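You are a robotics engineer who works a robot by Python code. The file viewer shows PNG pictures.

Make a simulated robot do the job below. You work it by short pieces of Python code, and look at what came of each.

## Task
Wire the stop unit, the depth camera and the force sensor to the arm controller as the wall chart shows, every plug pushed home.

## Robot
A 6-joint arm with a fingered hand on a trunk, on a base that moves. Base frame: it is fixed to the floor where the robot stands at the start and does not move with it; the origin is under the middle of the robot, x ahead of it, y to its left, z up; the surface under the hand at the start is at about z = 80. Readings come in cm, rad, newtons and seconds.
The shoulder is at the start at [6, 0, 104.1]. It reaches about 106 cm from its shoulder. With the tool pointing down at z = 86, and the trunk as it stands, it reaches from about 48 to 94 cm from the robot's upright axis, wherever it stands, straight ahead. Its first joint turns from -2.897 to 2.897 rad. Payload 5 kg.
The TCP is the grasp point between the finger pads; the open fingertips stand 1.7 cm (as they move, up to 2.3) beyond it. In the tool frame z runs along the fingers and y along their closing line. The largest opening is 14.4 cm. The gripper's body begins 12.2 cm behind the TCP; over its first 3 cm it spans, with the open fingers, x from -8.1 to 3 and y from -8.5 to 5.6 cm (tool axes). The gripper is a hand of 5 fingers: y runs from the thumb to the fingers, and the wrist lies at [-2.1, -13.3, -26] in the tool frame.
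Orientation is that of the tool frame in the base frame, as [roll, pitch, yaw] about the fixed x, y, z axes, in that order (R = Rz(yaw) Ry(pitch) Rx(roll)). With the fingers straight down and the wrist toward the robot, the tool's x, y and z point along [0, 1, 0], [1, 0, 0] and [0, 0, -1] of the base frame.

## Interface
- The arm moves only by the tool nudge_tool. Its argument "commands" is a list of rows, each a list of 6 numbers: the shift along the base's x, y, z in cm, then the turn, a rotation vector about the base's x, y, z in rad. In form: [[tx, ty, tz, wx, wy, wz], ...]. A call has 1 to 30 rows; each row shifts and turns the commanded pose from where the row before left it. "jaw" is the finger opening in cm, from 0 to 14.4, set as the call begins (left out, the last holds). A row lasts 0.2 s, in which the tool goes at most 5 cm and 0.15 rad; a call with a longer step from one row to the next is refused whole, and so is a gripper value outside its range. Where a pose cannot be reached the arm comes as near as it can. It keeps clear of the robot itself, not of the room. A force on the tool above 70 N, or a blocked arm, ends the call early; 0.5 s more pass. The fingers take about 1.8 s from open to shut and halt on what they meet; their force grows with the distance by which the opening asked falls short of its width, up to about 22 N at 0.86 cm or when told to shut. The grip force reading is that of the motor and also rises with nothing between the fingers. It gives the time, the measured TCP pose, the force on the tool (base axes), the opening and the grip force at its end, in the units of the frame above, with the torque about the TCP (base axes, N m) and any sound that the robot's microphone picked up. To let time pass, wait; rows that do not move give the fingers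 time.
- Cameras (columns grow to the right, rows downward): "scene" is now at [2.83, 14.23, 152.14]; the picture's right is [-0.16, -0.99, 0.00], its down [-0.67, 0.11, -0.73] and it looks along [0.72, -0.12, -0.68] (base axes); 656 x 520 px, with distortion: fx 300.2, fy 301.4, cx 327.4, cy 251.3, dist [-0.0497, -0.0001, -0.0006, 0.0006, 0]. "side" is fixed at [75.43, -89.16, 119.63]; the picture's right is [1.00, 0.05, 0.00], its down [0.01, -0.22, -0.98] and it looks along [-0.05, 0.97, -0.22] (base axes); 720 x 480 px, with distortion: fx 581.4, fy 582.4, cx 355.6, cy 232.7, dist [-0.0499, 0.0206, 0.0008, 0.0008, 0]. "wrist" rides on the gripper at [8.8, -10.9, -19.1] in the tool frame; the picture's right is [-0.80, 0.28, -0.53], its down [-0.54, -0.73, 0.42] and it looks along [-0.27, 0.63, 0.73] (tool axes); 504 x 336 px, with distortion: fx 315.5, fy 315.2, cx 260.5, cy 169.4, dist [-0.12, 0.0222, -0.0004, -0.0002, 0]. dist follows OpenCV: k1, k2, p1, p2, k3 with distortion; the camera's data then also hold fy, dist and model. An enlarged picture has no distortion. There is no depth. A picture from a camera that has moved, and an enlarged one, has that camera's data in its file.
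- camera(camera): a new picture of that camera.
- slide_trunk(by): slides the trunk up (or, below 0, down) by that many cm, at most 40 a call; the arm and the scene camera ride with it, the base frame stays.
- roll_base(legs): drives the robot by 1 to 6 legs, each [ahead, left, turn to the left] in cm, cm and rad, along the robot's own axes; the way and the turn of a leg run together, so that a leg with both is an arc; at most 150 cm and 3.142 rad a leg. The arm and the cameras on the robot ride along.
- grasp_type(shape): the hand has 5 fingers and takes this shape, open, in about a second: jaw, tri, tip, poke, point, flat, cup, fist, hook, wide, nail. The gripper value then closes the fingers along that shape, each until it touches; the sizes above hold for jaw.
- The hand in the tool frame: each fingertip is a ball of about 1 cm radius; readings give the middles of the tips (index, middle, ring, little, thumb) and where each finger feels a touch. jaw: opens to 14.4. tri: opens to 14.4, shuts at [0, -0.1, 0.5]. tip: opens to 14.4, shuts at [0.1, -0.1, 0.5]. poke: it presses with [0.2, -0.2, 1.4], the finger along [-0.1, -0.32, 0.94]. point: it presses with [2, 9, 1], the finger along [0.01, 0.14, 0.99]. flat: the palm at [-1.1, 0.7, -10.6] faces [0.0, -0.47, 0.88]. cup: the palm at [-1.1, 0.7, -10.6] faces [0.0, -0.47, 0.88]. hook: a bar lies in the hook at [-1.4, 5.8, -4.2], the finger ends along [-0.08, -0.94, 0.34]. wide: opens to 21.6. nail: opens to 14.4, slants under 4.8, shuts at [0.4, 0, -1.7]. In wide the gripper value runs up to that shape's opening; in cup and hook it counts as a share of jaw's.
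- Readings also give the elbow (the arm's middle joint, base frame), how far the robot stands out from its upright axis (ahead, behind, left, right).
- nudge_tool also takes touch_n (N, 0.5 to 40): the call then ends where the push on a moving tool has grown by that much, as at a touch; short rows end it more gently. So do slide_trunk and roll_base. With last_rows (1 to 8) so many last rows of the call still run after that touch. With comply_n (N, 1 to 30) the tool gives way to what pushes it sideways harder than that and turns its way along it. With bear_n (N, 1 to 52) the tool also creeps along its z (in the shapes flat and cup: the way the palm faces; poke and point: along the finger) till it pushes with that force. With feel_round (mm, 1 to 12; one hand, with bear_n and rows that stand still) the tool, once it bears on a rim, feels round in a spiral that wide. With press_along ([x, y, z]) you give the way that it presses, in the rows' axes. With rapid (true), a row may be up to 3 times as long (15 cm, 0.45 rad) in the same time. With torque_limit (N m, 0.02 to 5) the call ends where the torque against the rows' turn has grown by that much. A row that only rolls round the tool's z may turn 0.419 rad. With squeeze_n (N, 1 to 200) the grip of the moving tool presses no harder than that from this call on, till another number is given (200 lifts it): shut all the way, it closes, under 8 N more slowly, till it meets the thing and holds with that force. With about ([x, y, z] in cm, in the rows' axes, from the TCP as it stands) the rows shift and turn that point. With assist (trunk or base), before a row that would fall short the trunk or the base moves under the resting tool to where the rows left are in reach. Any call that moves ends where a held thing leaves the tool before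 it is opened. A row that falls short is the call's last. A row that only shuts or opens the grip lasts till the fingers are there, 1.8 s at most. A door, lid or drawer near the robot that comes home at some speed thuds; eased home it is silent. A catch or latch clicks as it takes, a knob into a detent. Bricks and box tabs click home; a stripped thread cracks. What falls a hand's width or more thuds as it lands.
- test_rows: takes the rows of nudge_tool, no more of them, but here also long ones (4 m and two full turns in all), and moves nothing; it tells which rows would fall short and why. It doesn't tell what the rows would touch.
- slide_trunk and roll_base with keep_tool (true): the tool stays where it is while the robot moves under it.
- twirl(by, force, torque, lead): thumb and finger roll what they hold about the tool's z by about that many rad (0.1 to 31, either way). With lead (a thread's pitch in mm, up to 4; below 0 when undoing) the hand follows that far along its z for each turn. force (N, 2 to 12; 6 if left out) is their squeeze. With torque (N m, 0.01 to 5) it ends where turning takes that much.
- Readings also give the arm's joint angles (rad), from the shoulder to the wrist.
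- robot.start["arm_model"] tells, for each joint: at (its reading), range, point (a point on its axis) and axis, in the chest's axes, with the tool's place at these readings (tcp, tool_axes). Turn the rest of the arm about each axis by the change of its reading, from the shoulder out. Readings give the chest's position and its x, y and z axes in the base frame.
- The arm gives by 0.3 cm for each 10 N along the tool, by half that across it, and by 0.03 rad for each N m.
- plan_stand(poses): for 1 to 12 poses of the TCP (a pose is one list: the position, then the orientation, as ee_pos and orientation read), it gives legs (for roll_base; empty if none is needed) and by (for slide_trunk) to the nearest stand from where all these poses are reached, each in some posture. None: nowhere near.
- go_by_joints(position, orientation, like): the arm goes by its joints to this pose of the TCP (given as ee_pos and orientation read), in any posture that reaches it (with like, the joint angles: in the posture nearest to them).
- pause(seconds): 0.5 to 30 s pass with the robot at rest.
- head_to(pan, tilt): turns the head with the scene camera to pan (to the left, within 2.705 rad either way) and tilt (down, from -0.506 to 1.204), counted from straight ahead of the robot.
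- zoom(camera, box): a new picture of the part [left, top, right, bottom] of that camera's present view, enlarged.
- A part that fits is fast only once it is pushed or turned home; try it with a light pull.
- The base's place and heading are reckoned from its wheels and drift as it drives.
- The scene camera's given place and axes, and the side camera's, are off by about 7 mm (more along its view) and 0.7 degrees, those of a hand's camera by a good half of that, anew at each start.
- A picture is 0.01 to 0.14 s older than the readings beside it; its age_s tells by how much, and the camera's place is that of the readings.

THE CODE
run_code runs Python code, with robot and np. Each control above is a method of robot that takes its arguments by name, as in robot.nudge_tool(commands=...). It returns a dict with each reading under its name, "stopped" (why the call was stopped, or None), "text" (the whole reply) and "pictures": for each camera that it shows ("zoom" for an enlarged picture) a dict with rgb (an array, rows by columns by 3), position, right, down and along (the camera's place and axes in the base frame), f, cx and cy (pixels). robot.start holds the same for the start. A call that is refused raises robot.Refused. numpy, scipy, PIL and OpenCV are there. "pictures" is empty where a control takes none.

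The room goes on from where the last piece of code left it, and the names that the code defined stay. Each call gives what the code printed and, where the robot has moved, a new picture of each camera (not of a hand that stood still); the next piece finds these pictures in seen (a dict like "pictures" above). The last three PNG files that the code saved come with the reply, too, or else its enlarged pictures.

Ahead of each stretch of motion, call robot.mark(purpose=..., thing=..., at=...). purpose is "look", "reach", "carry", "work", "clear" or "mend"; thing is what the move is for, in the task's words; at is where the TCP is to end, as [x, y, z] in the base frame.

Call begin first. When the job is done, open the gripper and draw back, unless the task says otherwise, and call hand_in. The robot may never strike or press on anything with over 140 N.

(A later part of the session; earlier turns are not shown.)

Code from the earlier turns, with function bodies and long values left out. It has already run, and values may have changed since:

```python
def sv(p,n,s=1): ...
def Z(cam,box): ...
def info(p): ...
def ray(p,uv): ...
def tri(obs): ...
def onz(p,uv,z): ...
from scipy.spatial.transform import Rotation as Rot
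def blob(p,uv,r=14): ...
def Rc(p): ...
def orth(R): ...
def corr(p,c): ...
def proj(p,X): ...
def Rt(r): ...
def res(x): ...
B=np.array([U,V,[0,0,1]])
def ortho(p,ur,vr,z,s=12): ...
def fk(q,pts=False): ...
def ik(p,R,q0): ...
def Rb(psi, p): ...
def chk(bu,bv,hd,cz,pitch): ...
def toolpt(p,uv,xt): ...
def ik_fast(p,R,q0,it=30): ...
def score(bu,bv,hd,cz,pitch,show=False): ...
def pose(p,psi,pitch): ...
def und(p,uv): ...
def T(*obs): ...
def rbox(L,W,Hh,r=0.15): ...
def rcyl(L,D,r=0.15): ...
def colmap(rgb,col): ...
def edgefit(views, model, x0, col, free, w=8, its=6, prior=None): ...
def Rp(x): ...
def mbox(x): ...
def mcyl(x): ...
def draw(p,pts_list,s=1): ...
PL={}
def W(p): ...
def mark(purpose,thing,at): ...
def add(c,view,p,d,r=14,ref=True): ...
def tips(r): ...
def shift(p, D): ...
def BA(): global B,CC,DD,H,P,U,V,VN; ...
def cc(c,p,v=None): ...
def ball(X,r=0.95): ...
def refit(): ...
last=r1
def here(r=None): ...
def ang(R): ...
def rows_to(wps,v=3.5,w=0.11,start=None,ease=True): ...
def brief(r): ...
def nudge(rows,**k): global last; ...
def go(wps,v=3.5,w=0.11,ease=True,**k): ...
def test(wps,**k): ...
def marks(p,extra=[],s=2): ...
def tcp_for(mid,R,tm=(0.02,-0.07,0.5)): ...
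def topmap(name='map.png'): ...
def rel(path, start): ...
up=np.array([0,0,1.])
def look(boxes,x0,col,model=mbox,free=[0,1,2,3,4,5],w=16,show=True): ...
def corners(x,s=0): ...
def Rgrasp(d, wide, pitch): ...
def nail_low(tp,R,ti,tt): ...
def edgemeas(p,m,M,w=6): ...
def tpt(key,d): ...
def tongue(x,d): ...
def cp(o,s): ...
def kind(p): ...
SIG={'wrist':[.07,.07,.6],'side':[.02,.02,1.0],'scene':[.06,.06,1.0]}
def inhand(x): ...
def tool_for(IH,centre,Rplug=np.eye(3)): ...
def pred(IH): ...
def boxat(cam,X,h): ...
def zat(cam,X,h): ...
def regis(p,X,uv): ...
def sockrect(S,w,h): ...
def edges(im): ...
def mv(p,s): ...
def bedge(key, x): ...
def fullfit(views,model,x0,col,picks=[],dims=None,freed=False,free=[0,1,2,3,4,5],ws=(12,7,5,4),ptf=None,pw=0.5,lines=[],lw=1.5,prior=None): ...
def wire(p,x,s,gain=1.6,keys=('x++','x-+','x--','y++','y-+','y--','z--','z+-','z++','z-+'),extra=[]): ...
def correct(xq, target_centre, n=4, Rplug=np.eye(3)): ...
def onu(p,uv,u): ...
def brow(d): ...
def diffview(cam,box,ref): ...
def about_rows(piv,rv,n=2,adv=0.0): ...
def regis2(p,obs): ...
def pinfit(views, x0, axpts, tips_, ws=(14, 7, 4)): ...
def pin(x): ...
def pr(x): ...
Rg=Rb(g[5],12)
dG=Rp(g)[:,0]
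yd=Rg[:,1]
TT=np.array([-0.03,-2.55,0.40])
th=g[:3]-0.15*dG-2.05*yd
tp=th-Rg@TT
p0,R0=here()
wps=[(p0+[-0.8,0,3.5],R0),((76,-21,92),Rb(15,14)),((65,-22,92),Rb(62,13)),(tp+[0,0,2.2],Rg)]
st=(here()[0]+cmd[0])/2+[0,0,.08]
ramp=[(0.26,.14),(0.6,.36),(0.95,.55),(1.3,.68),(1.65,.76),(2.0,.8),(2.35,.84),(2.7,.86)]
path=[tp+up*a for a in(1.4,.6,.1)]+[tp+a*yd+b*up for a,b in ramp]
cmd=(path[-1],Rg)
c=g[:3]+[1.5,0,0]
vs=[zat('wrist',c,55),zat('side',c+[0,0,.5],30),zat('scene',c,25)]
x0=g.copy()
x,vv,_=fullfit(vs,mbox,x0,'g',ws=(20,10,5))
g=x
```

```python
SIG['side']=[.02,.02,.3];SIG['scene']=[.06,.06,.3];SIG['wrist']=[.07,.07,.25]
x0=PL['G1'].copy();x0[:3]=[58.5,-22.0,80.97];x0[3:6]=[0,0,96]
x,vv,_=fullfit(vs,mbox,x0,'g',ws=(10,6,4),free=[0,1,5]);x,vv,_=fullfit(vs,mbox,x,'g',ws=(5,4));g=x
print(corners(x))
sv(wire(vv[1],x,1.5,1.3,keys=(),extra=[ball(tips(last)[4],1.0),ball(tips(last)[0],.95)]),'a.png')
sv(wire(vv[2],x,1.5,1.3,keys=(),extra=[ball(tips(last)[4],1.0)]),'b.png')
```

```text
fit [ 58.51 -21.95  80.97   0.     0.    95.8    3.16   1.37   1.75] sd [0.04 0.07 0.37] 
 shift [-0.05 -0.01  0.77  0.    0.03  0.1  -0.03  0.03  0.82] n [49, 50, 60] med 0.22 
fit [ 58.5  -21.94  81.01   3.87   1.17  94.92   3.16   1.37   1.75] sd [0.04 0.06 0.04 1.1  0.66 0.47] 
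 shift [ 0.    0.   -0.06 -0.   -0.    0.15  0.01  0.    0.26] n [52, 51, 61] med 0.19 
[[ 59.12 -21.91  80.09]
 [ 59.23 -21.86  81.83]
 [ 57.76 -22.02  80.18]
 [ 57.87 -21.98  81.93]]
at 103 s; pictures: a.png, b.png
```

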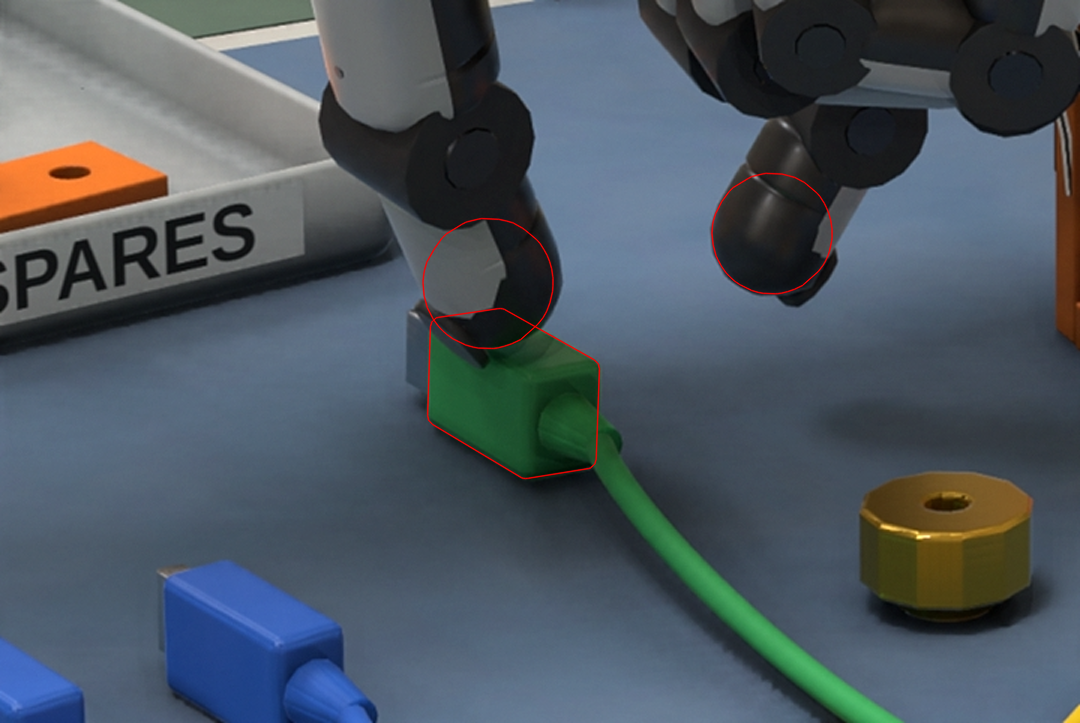

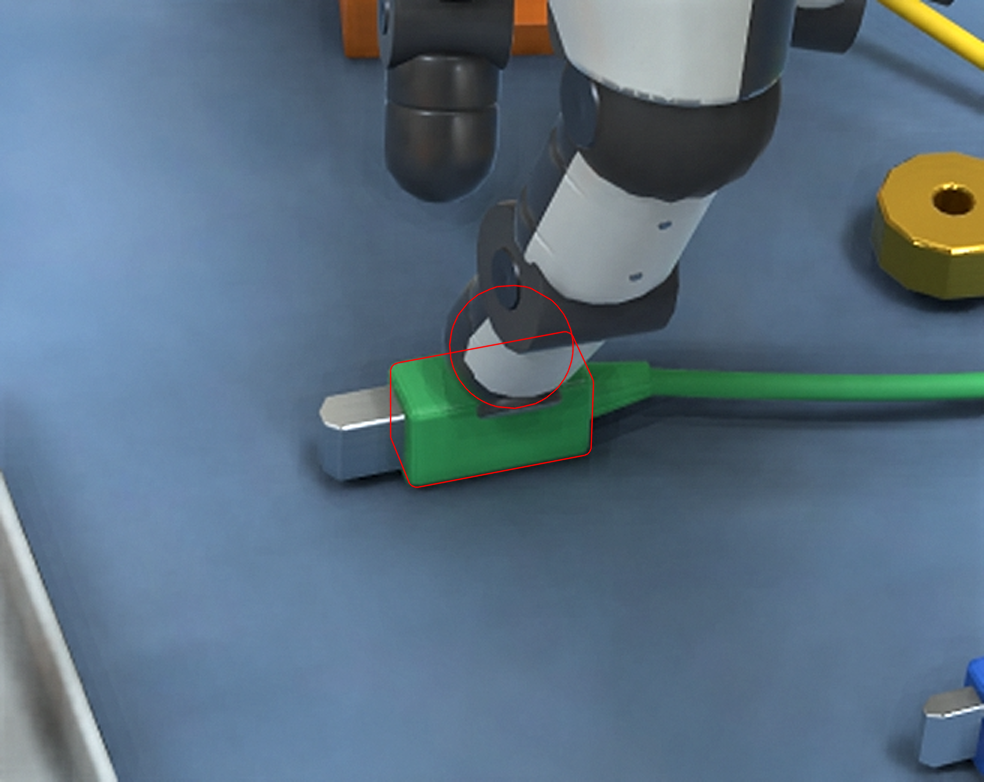

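```python
g[3:5]=0;g[2]=80.97;g[0]=58.44;g[5]=95
Rg=Rb(95,13);dG=Rp(g)[:,0];yd=Rg[:,1]
idx=g[:3]-0.2*dG+1.85*yd;idx[2]=82.0
tp=idx-Rg@np.array([0.02,2.44,0.57]);print(tp)
mark('mend','green plug (tip it toward the thumb instead)',tp)
st=((here()[0]+cmd[0])/2,Rb(92,12))
wps=[(st[0]+[-0.25,0,0.5],Rb(92.5,12)),(st[0]+[-1.6,-.1,0.75],Rb(94,12.5)),(tp+[0.0,0,0.8],Rg),(tp,Rg)]
r=nudge(rows_to(wps,v=0.7,start=st));cmd=(tp,Rg);print('meas-cmd',here()[0]-cmd[0],tips(last)[[0,4]]@B.T)
vs=[zat('wrist',g[:3],55),zat('side',g[:3]+[0,0,.5],30),zat('scene',g[:3],25)]
x,vv,_=fullfit(vs,mbox,g,'g',ws=(10,6,4));print(corners(x))
sv(wire(vv[1],x,1.5,1.3,keys=(),extra=[ball(tips(last)[4],1.0),ball(tips(last)[0],.95)]),'a.png')
```

```text
[ 57.88 -22.34  82.55]
t 104.7 stop None | p [ 57.62 -22.22  82.55] ang [94.85 13.01 -0.26] F [ 0.19  0.12 -0.9 ] w 2.86 gf 0.0
   tips [0.03, 2.44, 0.6] [-0.05, -2.57, 0.47] q [0.23, -0.129, 0.0, 2.227, 0.532, 0.674, -0.92]
   > joints allow a turn about the tool's z of: [0.0, -1.745]
meas-cmd [-0.26  0.13 -0.  ] [[ 60.04 -21.85  81.96]
 [ 55.05 -22.38  82.09]]
fit [ 58.43 -21.93  81.02  -0.67   1.89  94.93   3.16   1.37   1.75] sd [0.04 0.07 0.04 0.89 0.65 0.44] 
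 shift [ 0.05 -0.04 -0.01 -0.    0.   -0.03 -0.01  0.   -0.41] n [39, 63, 54] med 0.29 
[[ 59.12 -21.9   80.15]
 [ 59.09 -21.85  81.9 ]
 [ 57.76 -22.02  80.13]
 [ 57.73 -21.96  81.88]]
at 105 s; pictures: scene, wrist, side, a.png
```

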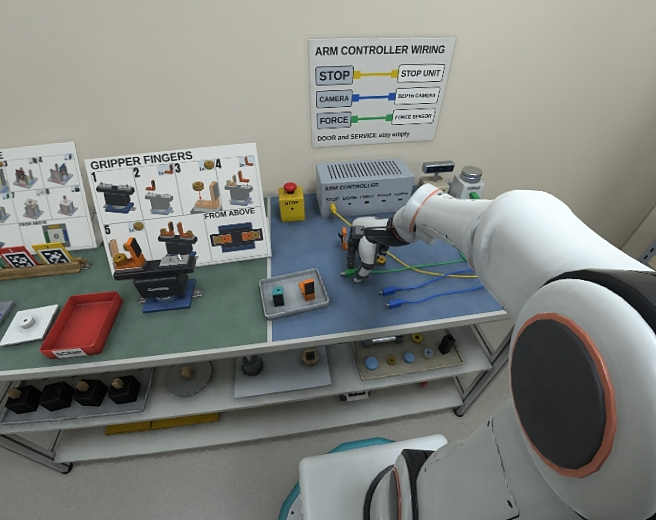

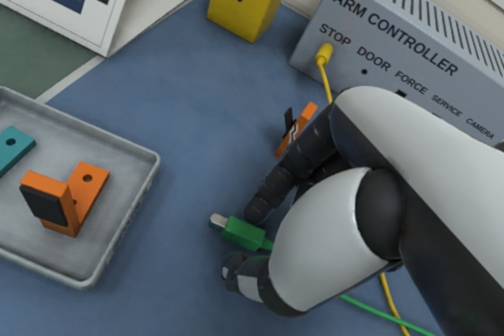

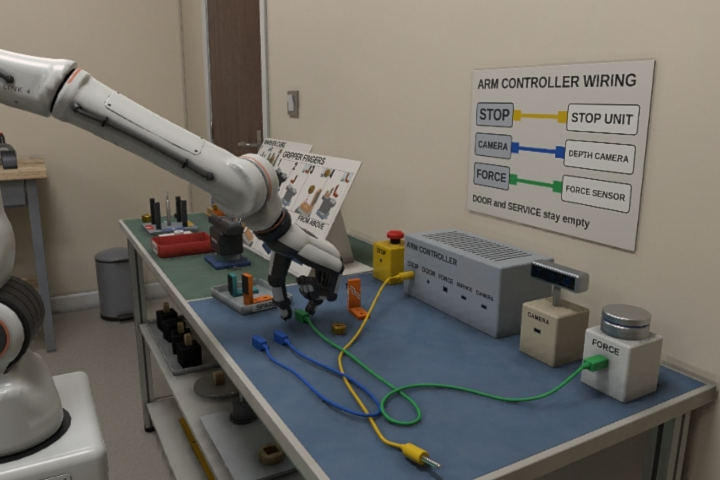

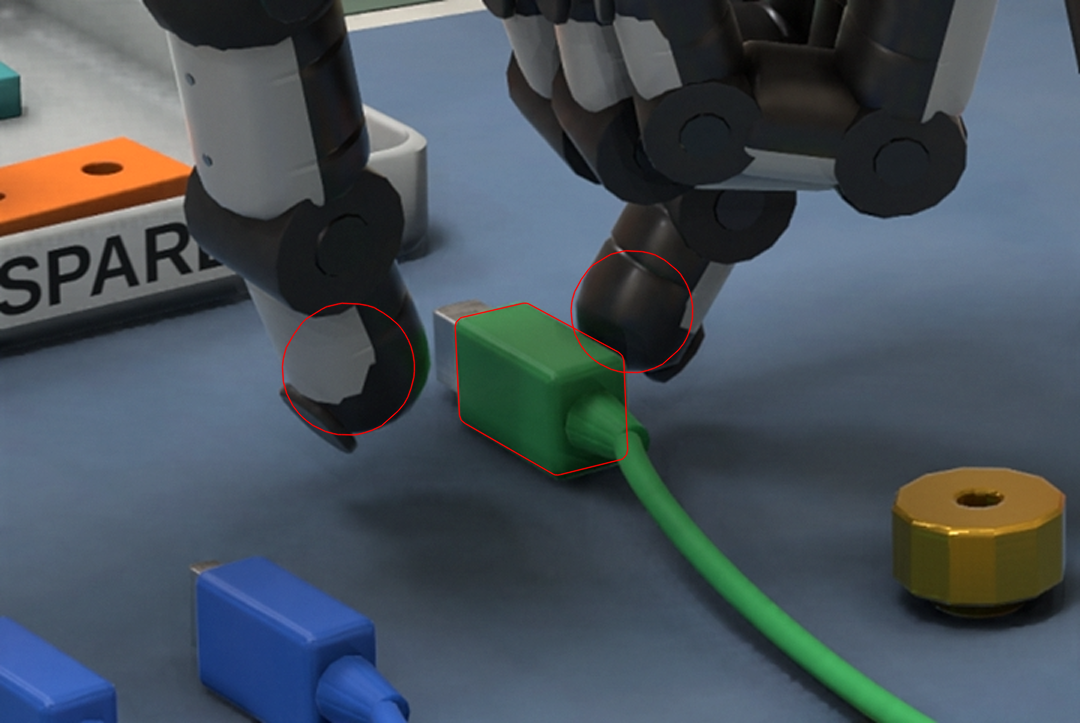

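```python
ramp=[(0.12,.1),(0.42,.34),(0.76,.54),(1.1,.65),(1.45,.70),(1.8,.70),(2.05,.68)]
mark('work','green plug (tip it onto its flat side)',tp-3.2*yd+.58*up)
path=[tp-a*yd+b*up for a,b in ramp]
r=nudge(rel(path,tp));cmd=(path[-1],Rg)
c=g[:3]-[1.1,0,0]
vs=[zat('wrist',c,55),zat('side',c+[0,0,.5],30),zat('scene',c,25)]
```

```text
t 106.4 stop None | p [ 55.78 -22.47  83.26] ang [94.89 12.95 -0.2 ] F [ 0.02 -0.72  0.4 ] w 2.86 gf 0.1
   tips [0.03, 2.44, 0.6] [-0.05, -2.57, 0.47] q [0.25, -0.194, 0.0, 2.271, 0.518, 0.703, -0.93]
   > joints allow a turn about the tool's z of: [0.0, -1.745]
at 106 s; pictures: scene, wrist, side, 274_zoom.png, 276_zoom.png, 278_zoom.png
```

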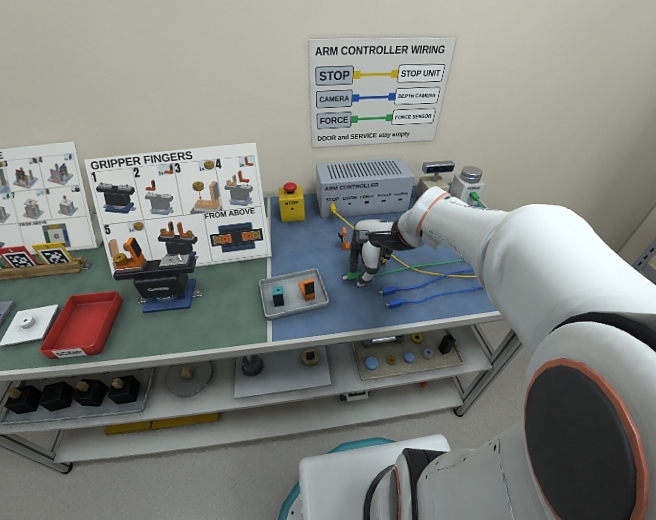

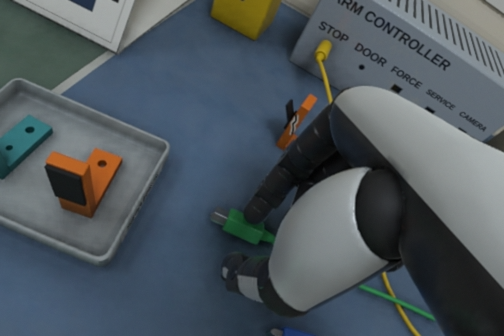

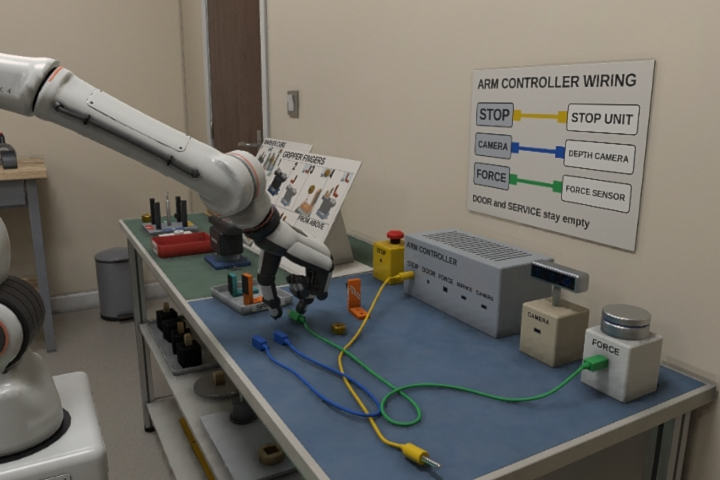

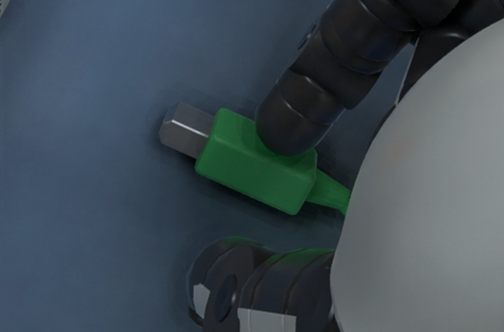

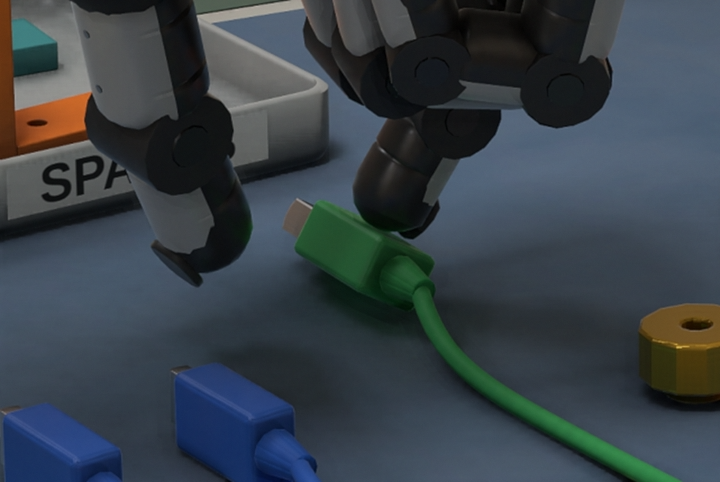

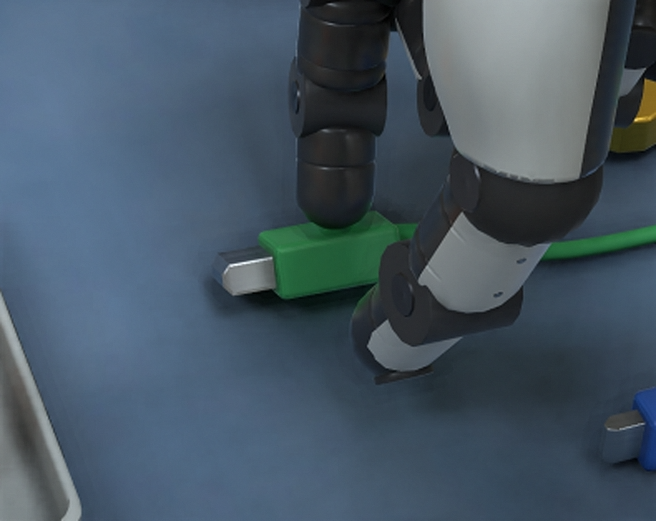

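```python
c0=cmd[0]
path=[c0-a*yd+b*up for a,b in[(.33,.02),(.66,.01),(1.0,-.03),(1.3,-.1),(1.38,-.1),(1.38,.05),(1.36,.25),(1.3,.5),(1.15,.75),(0.9,1.0)]]
r=nudge(rel(path,c0));cmd=(path[-1],Rg)
c=g[:3]-[1.5,0,0]
vs=[zat('wrist',c,55),zat('side',c+[0,0,.5],30),zat('scene',c,25)]
```

```text
t 108.9 stop None | p [ 54.95 -22.63  84.38] ang [94.96 13.06 -0.26] F [-0.08  0.05  0.2 ] w 2.86 gf 0.1
   tips [0.03, 2.44, 0.6] [-0.05, -2.57, 0.47] q [0.257, -0.227, 0.0, 2.271, 0.48, 0.738, -0.909]
   > joints allow a turn about the tool's z of: [0.175, -1.745]
at 109 s; pictures: scene, wrist, side, 282_zoom.png, 284_zoom.png, 286_zoom.png
```

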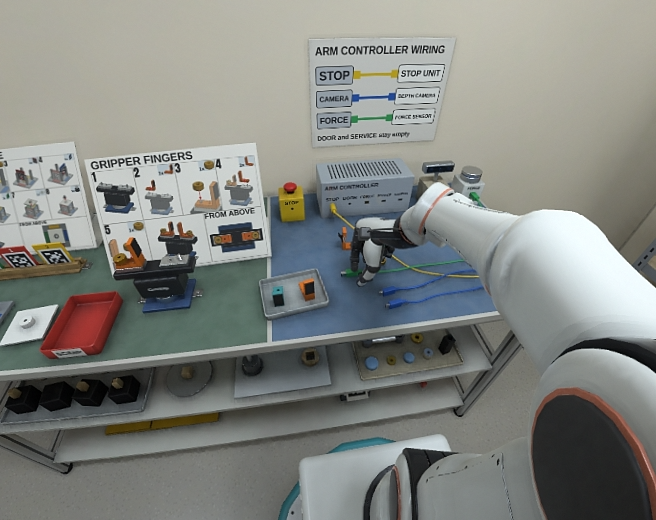

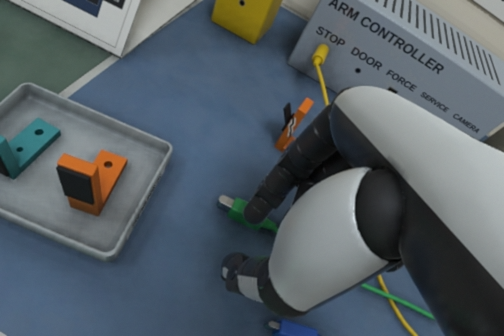

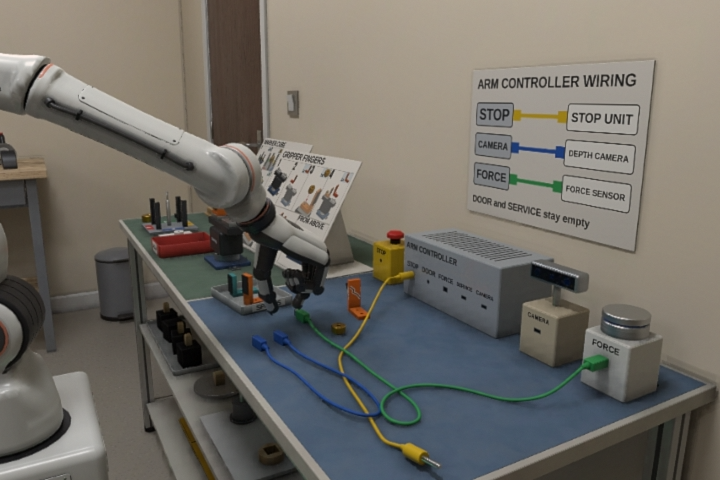

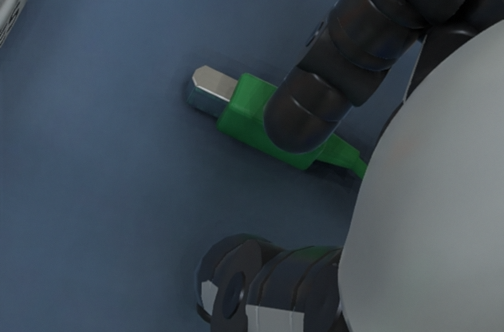

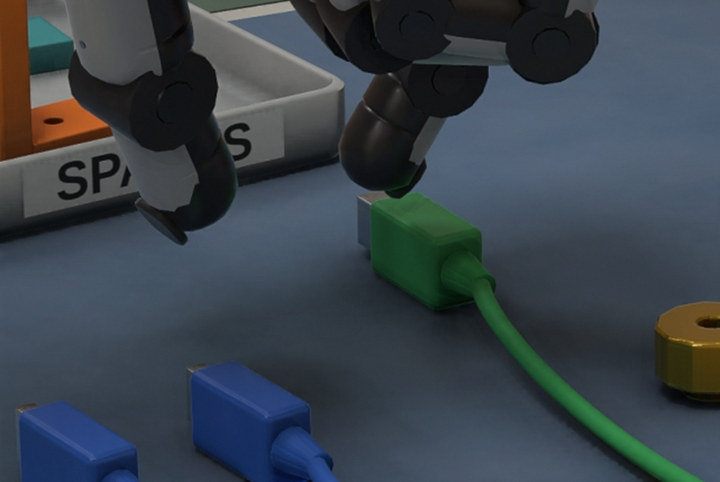

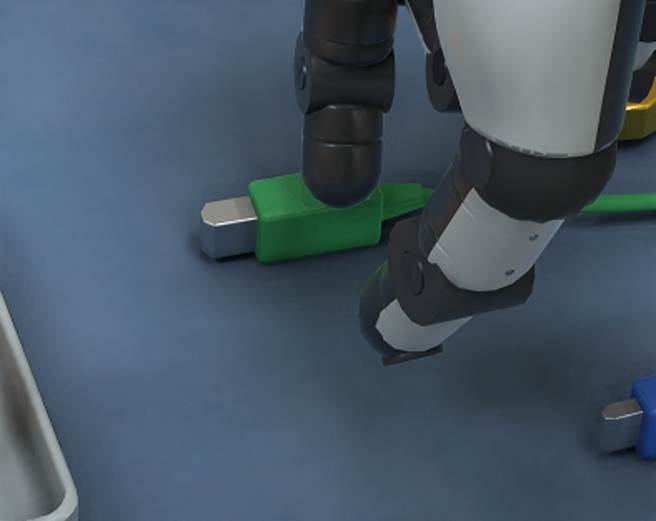

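```python
x0=g.copy();x,vv,_=fullfit(vs,mbox,x0,'g',ws=(14,8,4),free=[0,1,5]);g=x
def Rroll(psi,pitch,rho):
    # hand rolled about the plug's axis, index side lower by rho
    d=np.array([np.cos(np.radians(psi)),np.sin(np.radians(psi)),0]);return Rot.from_rotvec(d*np.radians(rho)).as_matrix()@Rb(psi,pitch)
RT=1.02
def thumb_xz(th,w,h,s0):
    # centre of the thumb's ball relative to the pivot, rolling without slip
    th=np.radians(th);a0=np.arcsin(-s0/RT)
    if th<a0: c=np.array([-h*np.sin(th),h*np.cos(th)])+RT*np.array([-np.sin(a0),np.cos(a0)]);return c
    s=min(RT*(th-a0),w);return np.array([s*np.cos(th)-(h+RT)*np.sin(th),s*np.sin(th)+(h+RT)*np.cos(th)])
def troll_setup(g,rho=9,pitch=12,s0=-0.15,back=0.2):
    psi=g[5];R=Rroll(psi,pitch,rho);d=Rb(psi,0)[:,0];e=Rb(psi,0)[:,1];w,h=g[7],g[8]
    piv=np.r_[g[:2],80.08]-e*w/2-back*d
    TTr=np.array([0.05,-2.03,0.45])
    f=lambda th:piv+e*thumb_xz(th,w,h,s0)[0]+up*thumb_xz(th,w,h,s0)[1]-R@TTr
    return R,f,piv,e
g[7:9]=[1.38,1.78]
Rg,ftr,piv,e=troll_setup(g);print(ang(Rg))
for th in(0,15,30,45,60,70,75,80): print(th,ftr(th),'index',ftr(th)+Rg@np.array([.1,1.95,.55])-piv)
st=((here()[0]+cmd[0])/2,cmd[1])
wps=[(st[0]+[1.6,0,.35],Rroll(g[5],12.5,3)),(ftr(0)+[-.2,0,0.85],Rg),(ftr(0)+[0,0,0.4],Rg)]
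test(wps+[(ftr(40),Rg),(ftr(75),Rg)])
mark('mend','green plug (roll it flat under the thumb and pinch it)',ftr(0))
r=nudge(rows_to(wps,v=1.0,start=st),jaw=1.9);cmd=wps[-1];print('meas-cmd',here()[0]-cmd[0],tips(last)[[0,4]]@B.T)
vs=[zat('wrist',g[:3],55),zat('side',g[:3]+[0,0,.5],30),zat('scene',g[:3],25)]
for v_,n in zip(vs[1:],'ab'): sv(marks(v_,[mbox(g)],1.5),n+'.png')
```

```text
fit [ 58.54 -22.01  80.97   0.     0.    94.07   3.16   1.37   1.75] sd [0.04 0.07 0.3 ] 
 shift [ 0.05 -0.03 -0.02 -0.    0.01 -0.24 -0.07  0.02  0.48] n [51, 68, 75] med 0.2 
[94.07 12.   -9.  ]
0 [ 59.79 -22.27  82.98] index [3.75 0.34 2.08]
15 [ 59.33 -22.3   82.92] index [3.29 0.3  2.03]
30 [ 58.88 -22.33  82.8 ] index [2.84 0.27 1.91]
45 [ 58.42 -22.36  82.63] index [2.39 0.24 1.73]
60 [ 57.98 -22.4   82.38] index [1.94 0.21 1.49]
70 [ 57.69 -22.42  82.17] index [1.65 0.19 1.28]
75 [ 57.55 -22.43  82.06] index [1.51 0.18 1.16]
80 [ 57.41 -22.44  81.93] index [1.37 0.17 1.03]
every row is in reach
fingertips at the last pose, as now bent (base frame): [[62.4, 12.8, 81.0], [62.4, 9.6, 88.2], [63.7, 7.4, 89.0], [64.6, 5.9, 89.5], [58.5, 10.0, 81.9]]
t 111.0 stop None | p [ 59.77 -22.13  83.17] ang [94.13 12.08 -9.28] F [0.41 0.1  0.  ] w 1.84 gf 0.0
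   tips [0.1, 1.94, 0.61] [-0.02, -2.08, 0.37] q [0.176, -0.005, 0.0, 2.028, 0.213, 0.838, -0.649]
   > joints allow a turn about the tool's z of: [2.618, -1.745]
meas-cmd [-0.02  0.14 -0.21] [[ 61.57 -21.78  82.29]
 [ 57.66 -22.23  83.14]]
at 111 s; pictures: scene, wrist, side, a.png, b.png
```

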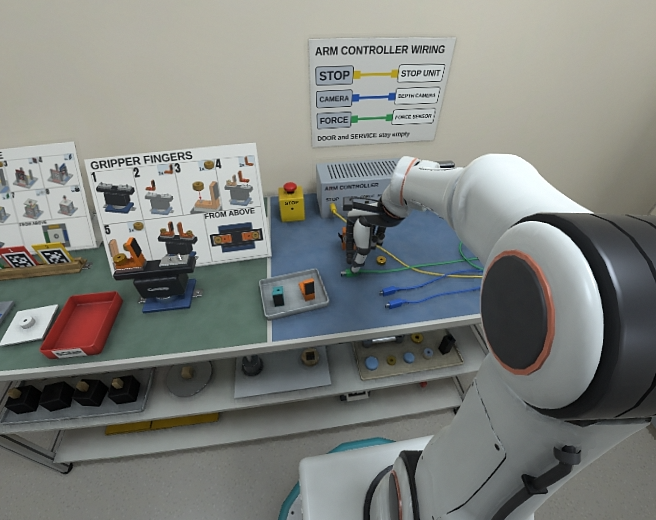

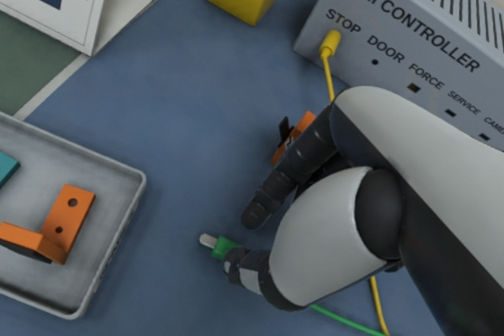

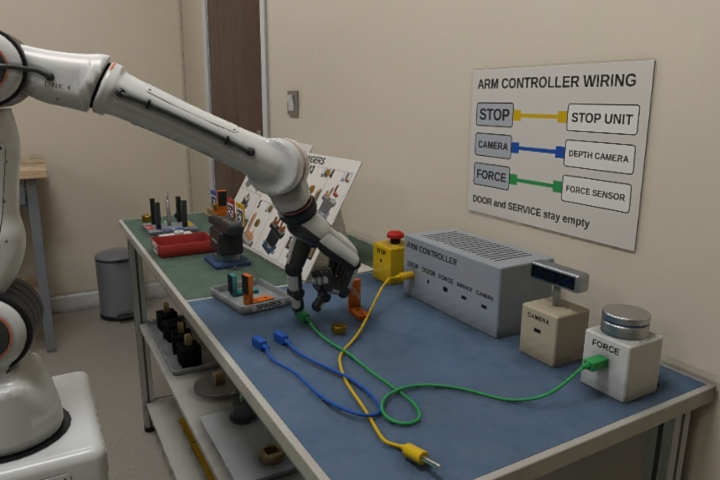

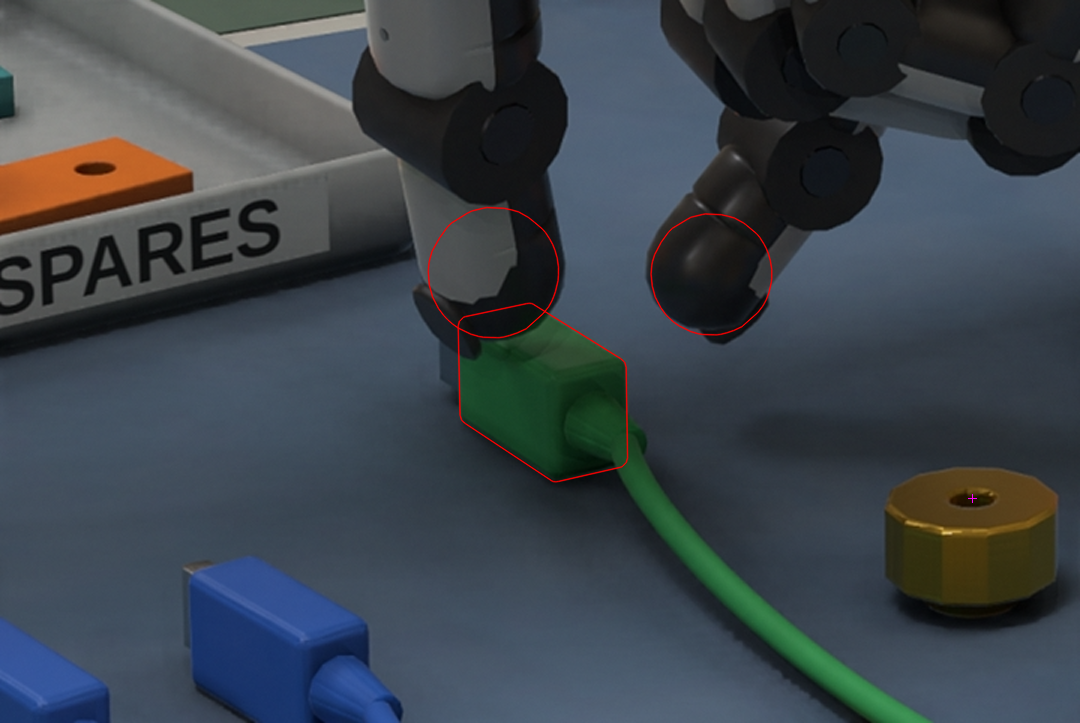

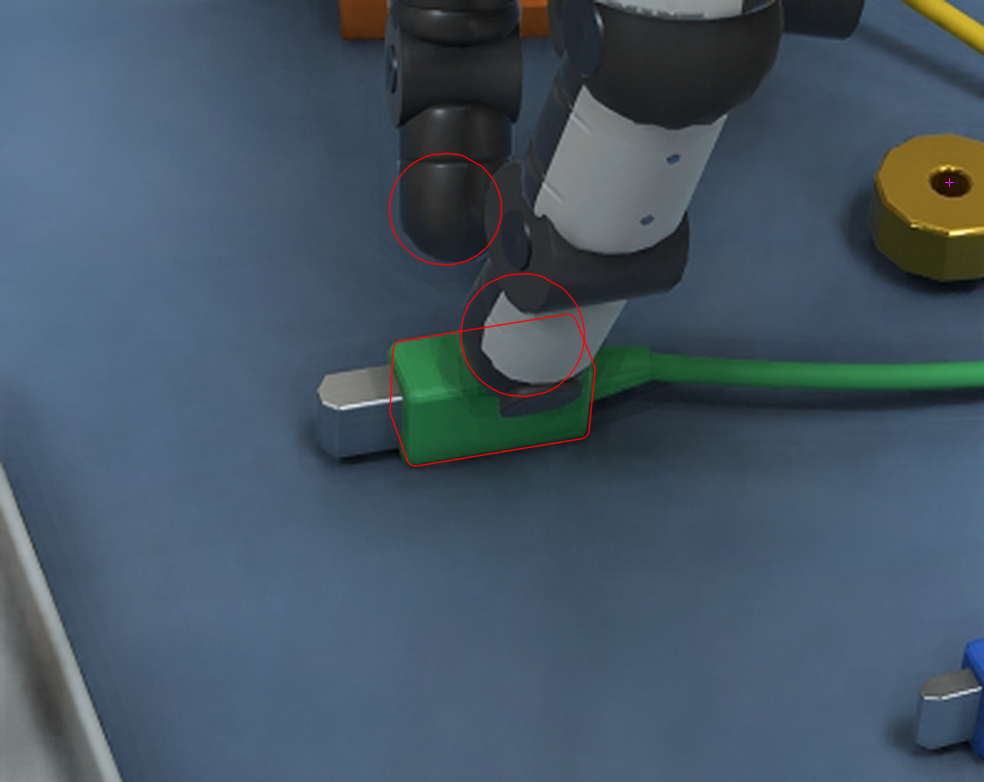

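```python
r=nudge([[0,0,-.08,0,0,0]]*7,touch_n=2.5)
print('at contact',here()[0]-ftr(0))
if r['stopped']:
    ths=[0,0,3,8,14,20,26,32,38,44,50,55]
    pts=[ftr(t) for t in ths]
    r=nudge(rel(pts[1:],pts[0]),bear_n=3,press_along=[0,0,-1])
    print('vs plan',here()[0]-ftr(55),tips(last)[[0,4]]@B.T-piv)
c=g[:3]-[1.0,0,0]
vs=[zat('wrist',c,55),zat('side',c+[0,0,.5],30),zat('scene',c,25)]
```

```text
t 113.2 stop stopped in row 7: the force on the tool changed by as much as was asked; the commanded pose now lies on the row's line, as far along as the tool got | p [ 59.81 -22.26  82.83] ang [94.13 12.08 -9.28] F [ 0.07 -0.64  1.3 ] w 1.89 gf 0.0
   tips [0.1, 1.94, 0.61] [-0.02, -2.08, 0.37] q [0.176, 0.002, 0.0, 2.032, 0.222, 0.827, -0.651]
   > touch: [-, -, -, -, [-0.25, -1.71, 1.25]]
   > joints allow a turn about the tool's z of: [2.618, -1.745]
   > stopped in row 7: the force on the tool changed by as much as was asked; the commanded pose now lies on the row's line, as far along as the tool got
at contact [ 0.02  0.01 -0.15]
t 115.9 stop None | p [ 58.12 -22.38  82.28] ang [94.05 12.07 -9.17] F [-0.78  0.25  0.4 ] w 1.85 gf 0.1
   tips [0.1, 1.94, 0.61] [-0.02, -2.08, 0.37] q [0.187, -0.038, 0.0, 2.091, 0.241, 0.81, -0.674]
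   > touch: [-, -, -, -, [-0.02, -1.07, 0.74]]
   > joints allow a turn about the tool's z of: [2.793, -1.745]
vs plan [-0.    0.01 -0.19] [[ 2.06  0.24  1.32]
 [-1.85 -0.21  2.17]]
at 116 s; pictures: scene, wrist, side, 300_zoom.png, 302_zoom.png, 304_zoom.png
```

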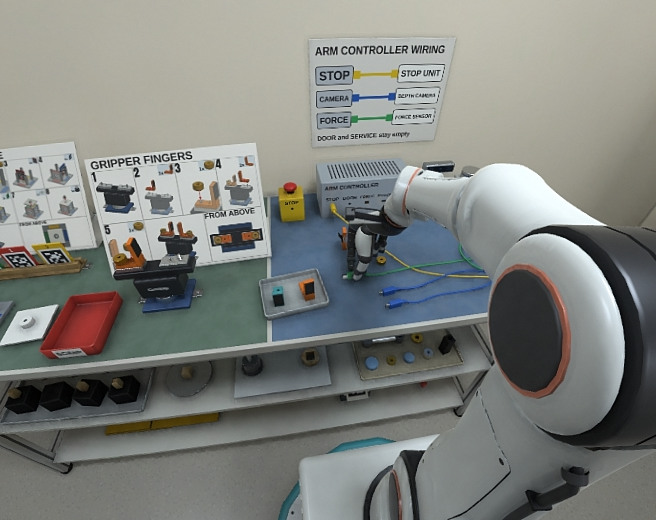

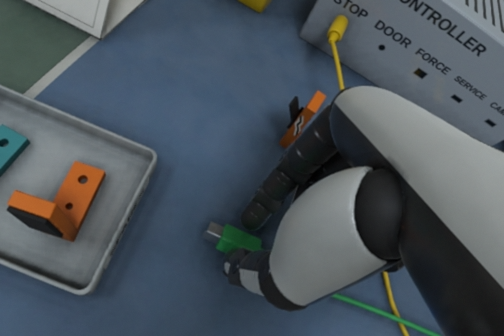

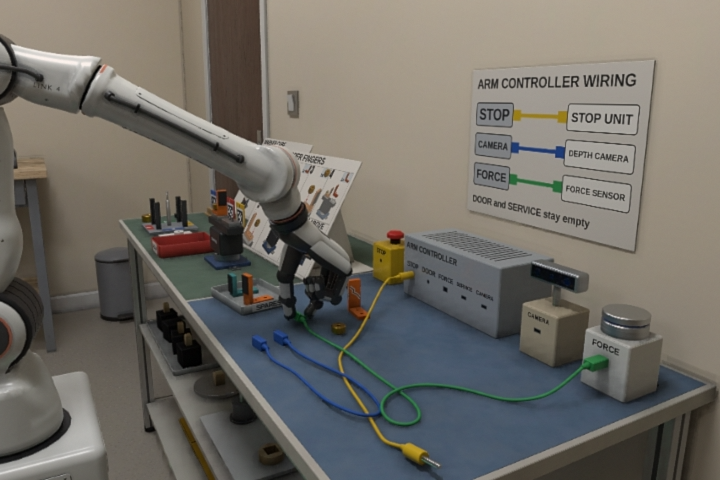

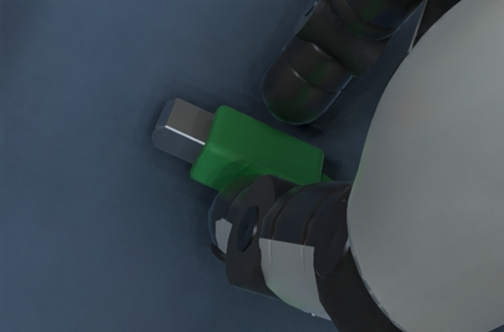

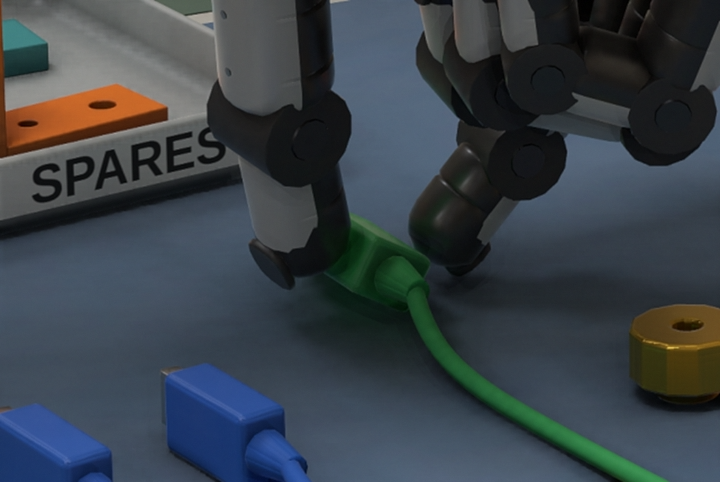

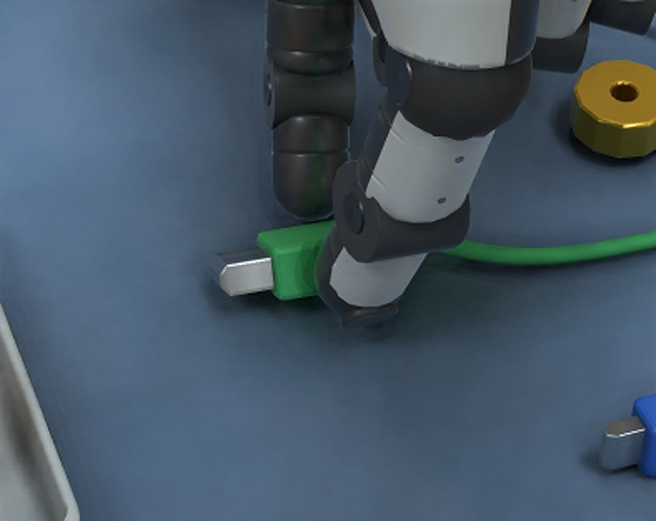

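```python
x0=g.copy();x0[0]-=1.05;x0[2]+=.15;x0[3]=-57
x,vv,_=fullfit(vs,mbox,x0,'g',ws=(14,8,4));gt=x
print(corners(x,-.25)-piv)
sv(wire(vv[1],x,1.5,1.3,keys=('y--','y-+','z--','z-+'),extra=[ball(tips(last)[4],1.0),ball(tips(last)[0],.95)]),'a.png')
sv(wire(vv[0],x,2,1.3,keys=()),'b.png')
```

```text
fit [ 57.44 -22.23  81.26 -54.95   2.3   92.96   3.16   1.38   1.78] sd [0.05 0.08 0.05 1.06 0.9  0.66] 
 shift [ 0.08  0.02  0.3  -0.   -0.   -0.02 -0.04  0.03  0.04] n [55, 33, 33] med 0.33 
[[ 0.72 -0.16  1.24]
 [-0.74 -0.19  2.26]
 [-0.07 -0.25  0.11]
 [-1.53 -0.28  1.13]]
at 116 s; pictures: a.png, b.png
```

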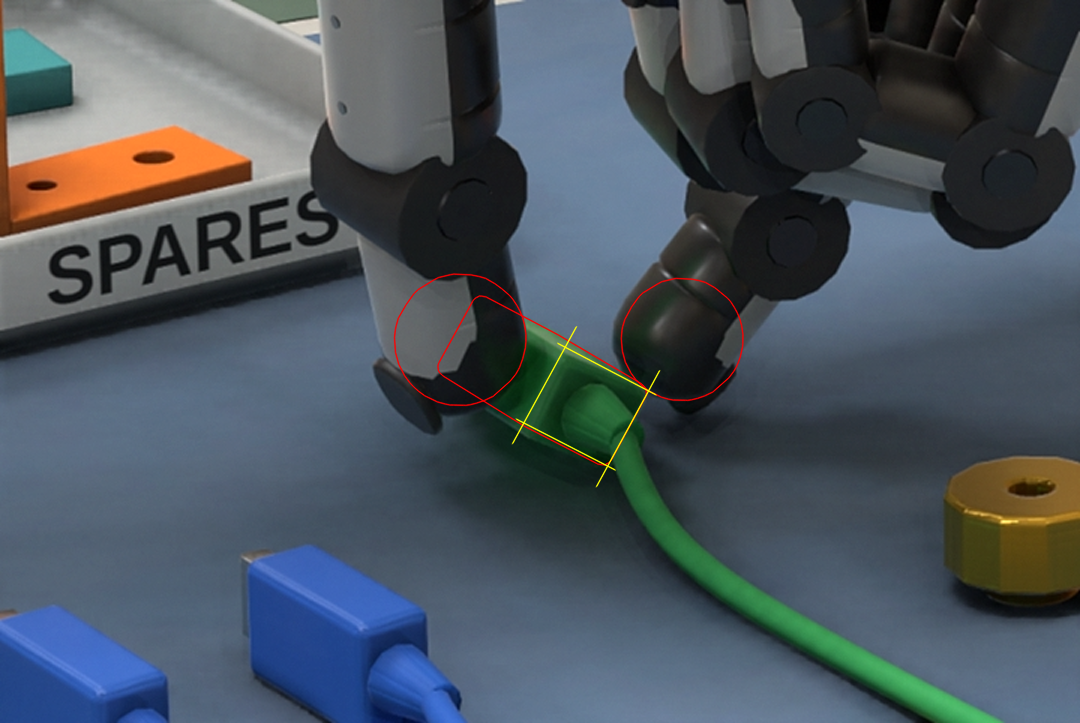

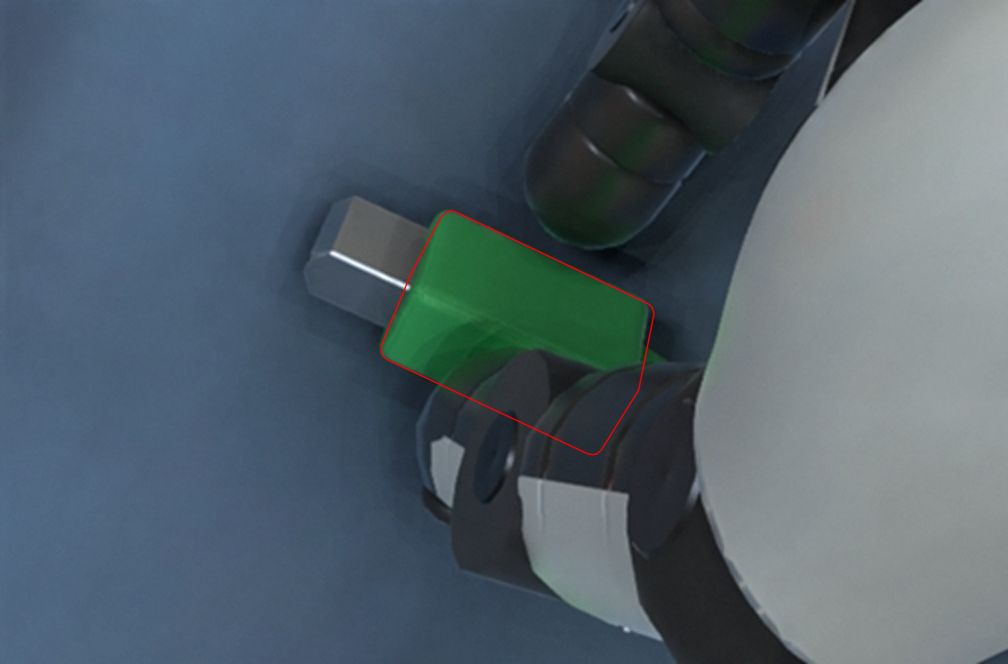

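```python
def finish_rows(g,th0,s_0,th1,rho0,rho1,n=5,pre=0.04,TTr=np.array([0.05,-2.03,0.45])):
    psi=g[5];e=Rb(psi,0)[:,1];h=g[8];X=[];RR=[]
    for a in np.linspace(0,1,n+1):
        th=np.radians(th0+(th1-th0)*a);rho=rho0+(rho1-rho0)*a
        s=s_0+RT*(th-np.radians(th0)+np.radians(rho-rho0));L=h+RT-pre*min(1,2*a)
        R=Rroll(psi,12,rho);RR.append(R);X.append(e*(s*np.cos(th)-L*np.sin(th))+up*(s*np.sin(th)+L*np.cos(th))-R@TTr)
    print('index shift',X[-1]+RR[-1]@[.1,1.94,.6]-X[0]-RR[0]@[.1,1.94,.6],'thumb shift',X[-1]+RR[-1]@TTr-X[0]-RR[0]@TTr)
    return [np.r_[(X[i+1]-X[i])@B,Rot.from_matrix(RR[i+1]@RR[i].T).as_rotvec()@B].tolist() for i in range(n)]
rows=finish_rows(g,55,0.65,73,9,3.0)
r=nudge(rows);print(tips(last)[[0,4]]@B.T-piv)
vs=[zat('wrist',c,55),zat('side',c+[0,0,.5],30),zat('scene',c,25)]
```

```text
index shift [-0.41 -0.03 -0.09] thumb shift [-0.46 -0.03 -0.51]
t 117.4 stop None | p [ 57.62 -22.44  82.06] ang [94.09 12.16 -3.11] F [-0.12  0.19  0.4 ] w 2.0 gf 0.0
   tips [0.1, 1.94, 0.61] [-0.03, -2.05, 0.42] q [0.209, -0.108, 0.0, 2.199, 0.424, 0.688, -0.808]
   > touch: [[0.01, 0.96, 0.72], -, -, -, -]
   > joints allow a turn about the tool's z of: [0.0, -1.745]
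[[ 1.64  0.18  1.3 ]
 [-2.31 -0.27  1.68]]
at 117 s; pictures: scene, wrist, side, 308_zoom.png, 310_zoom.png, 312_zoom.png
```

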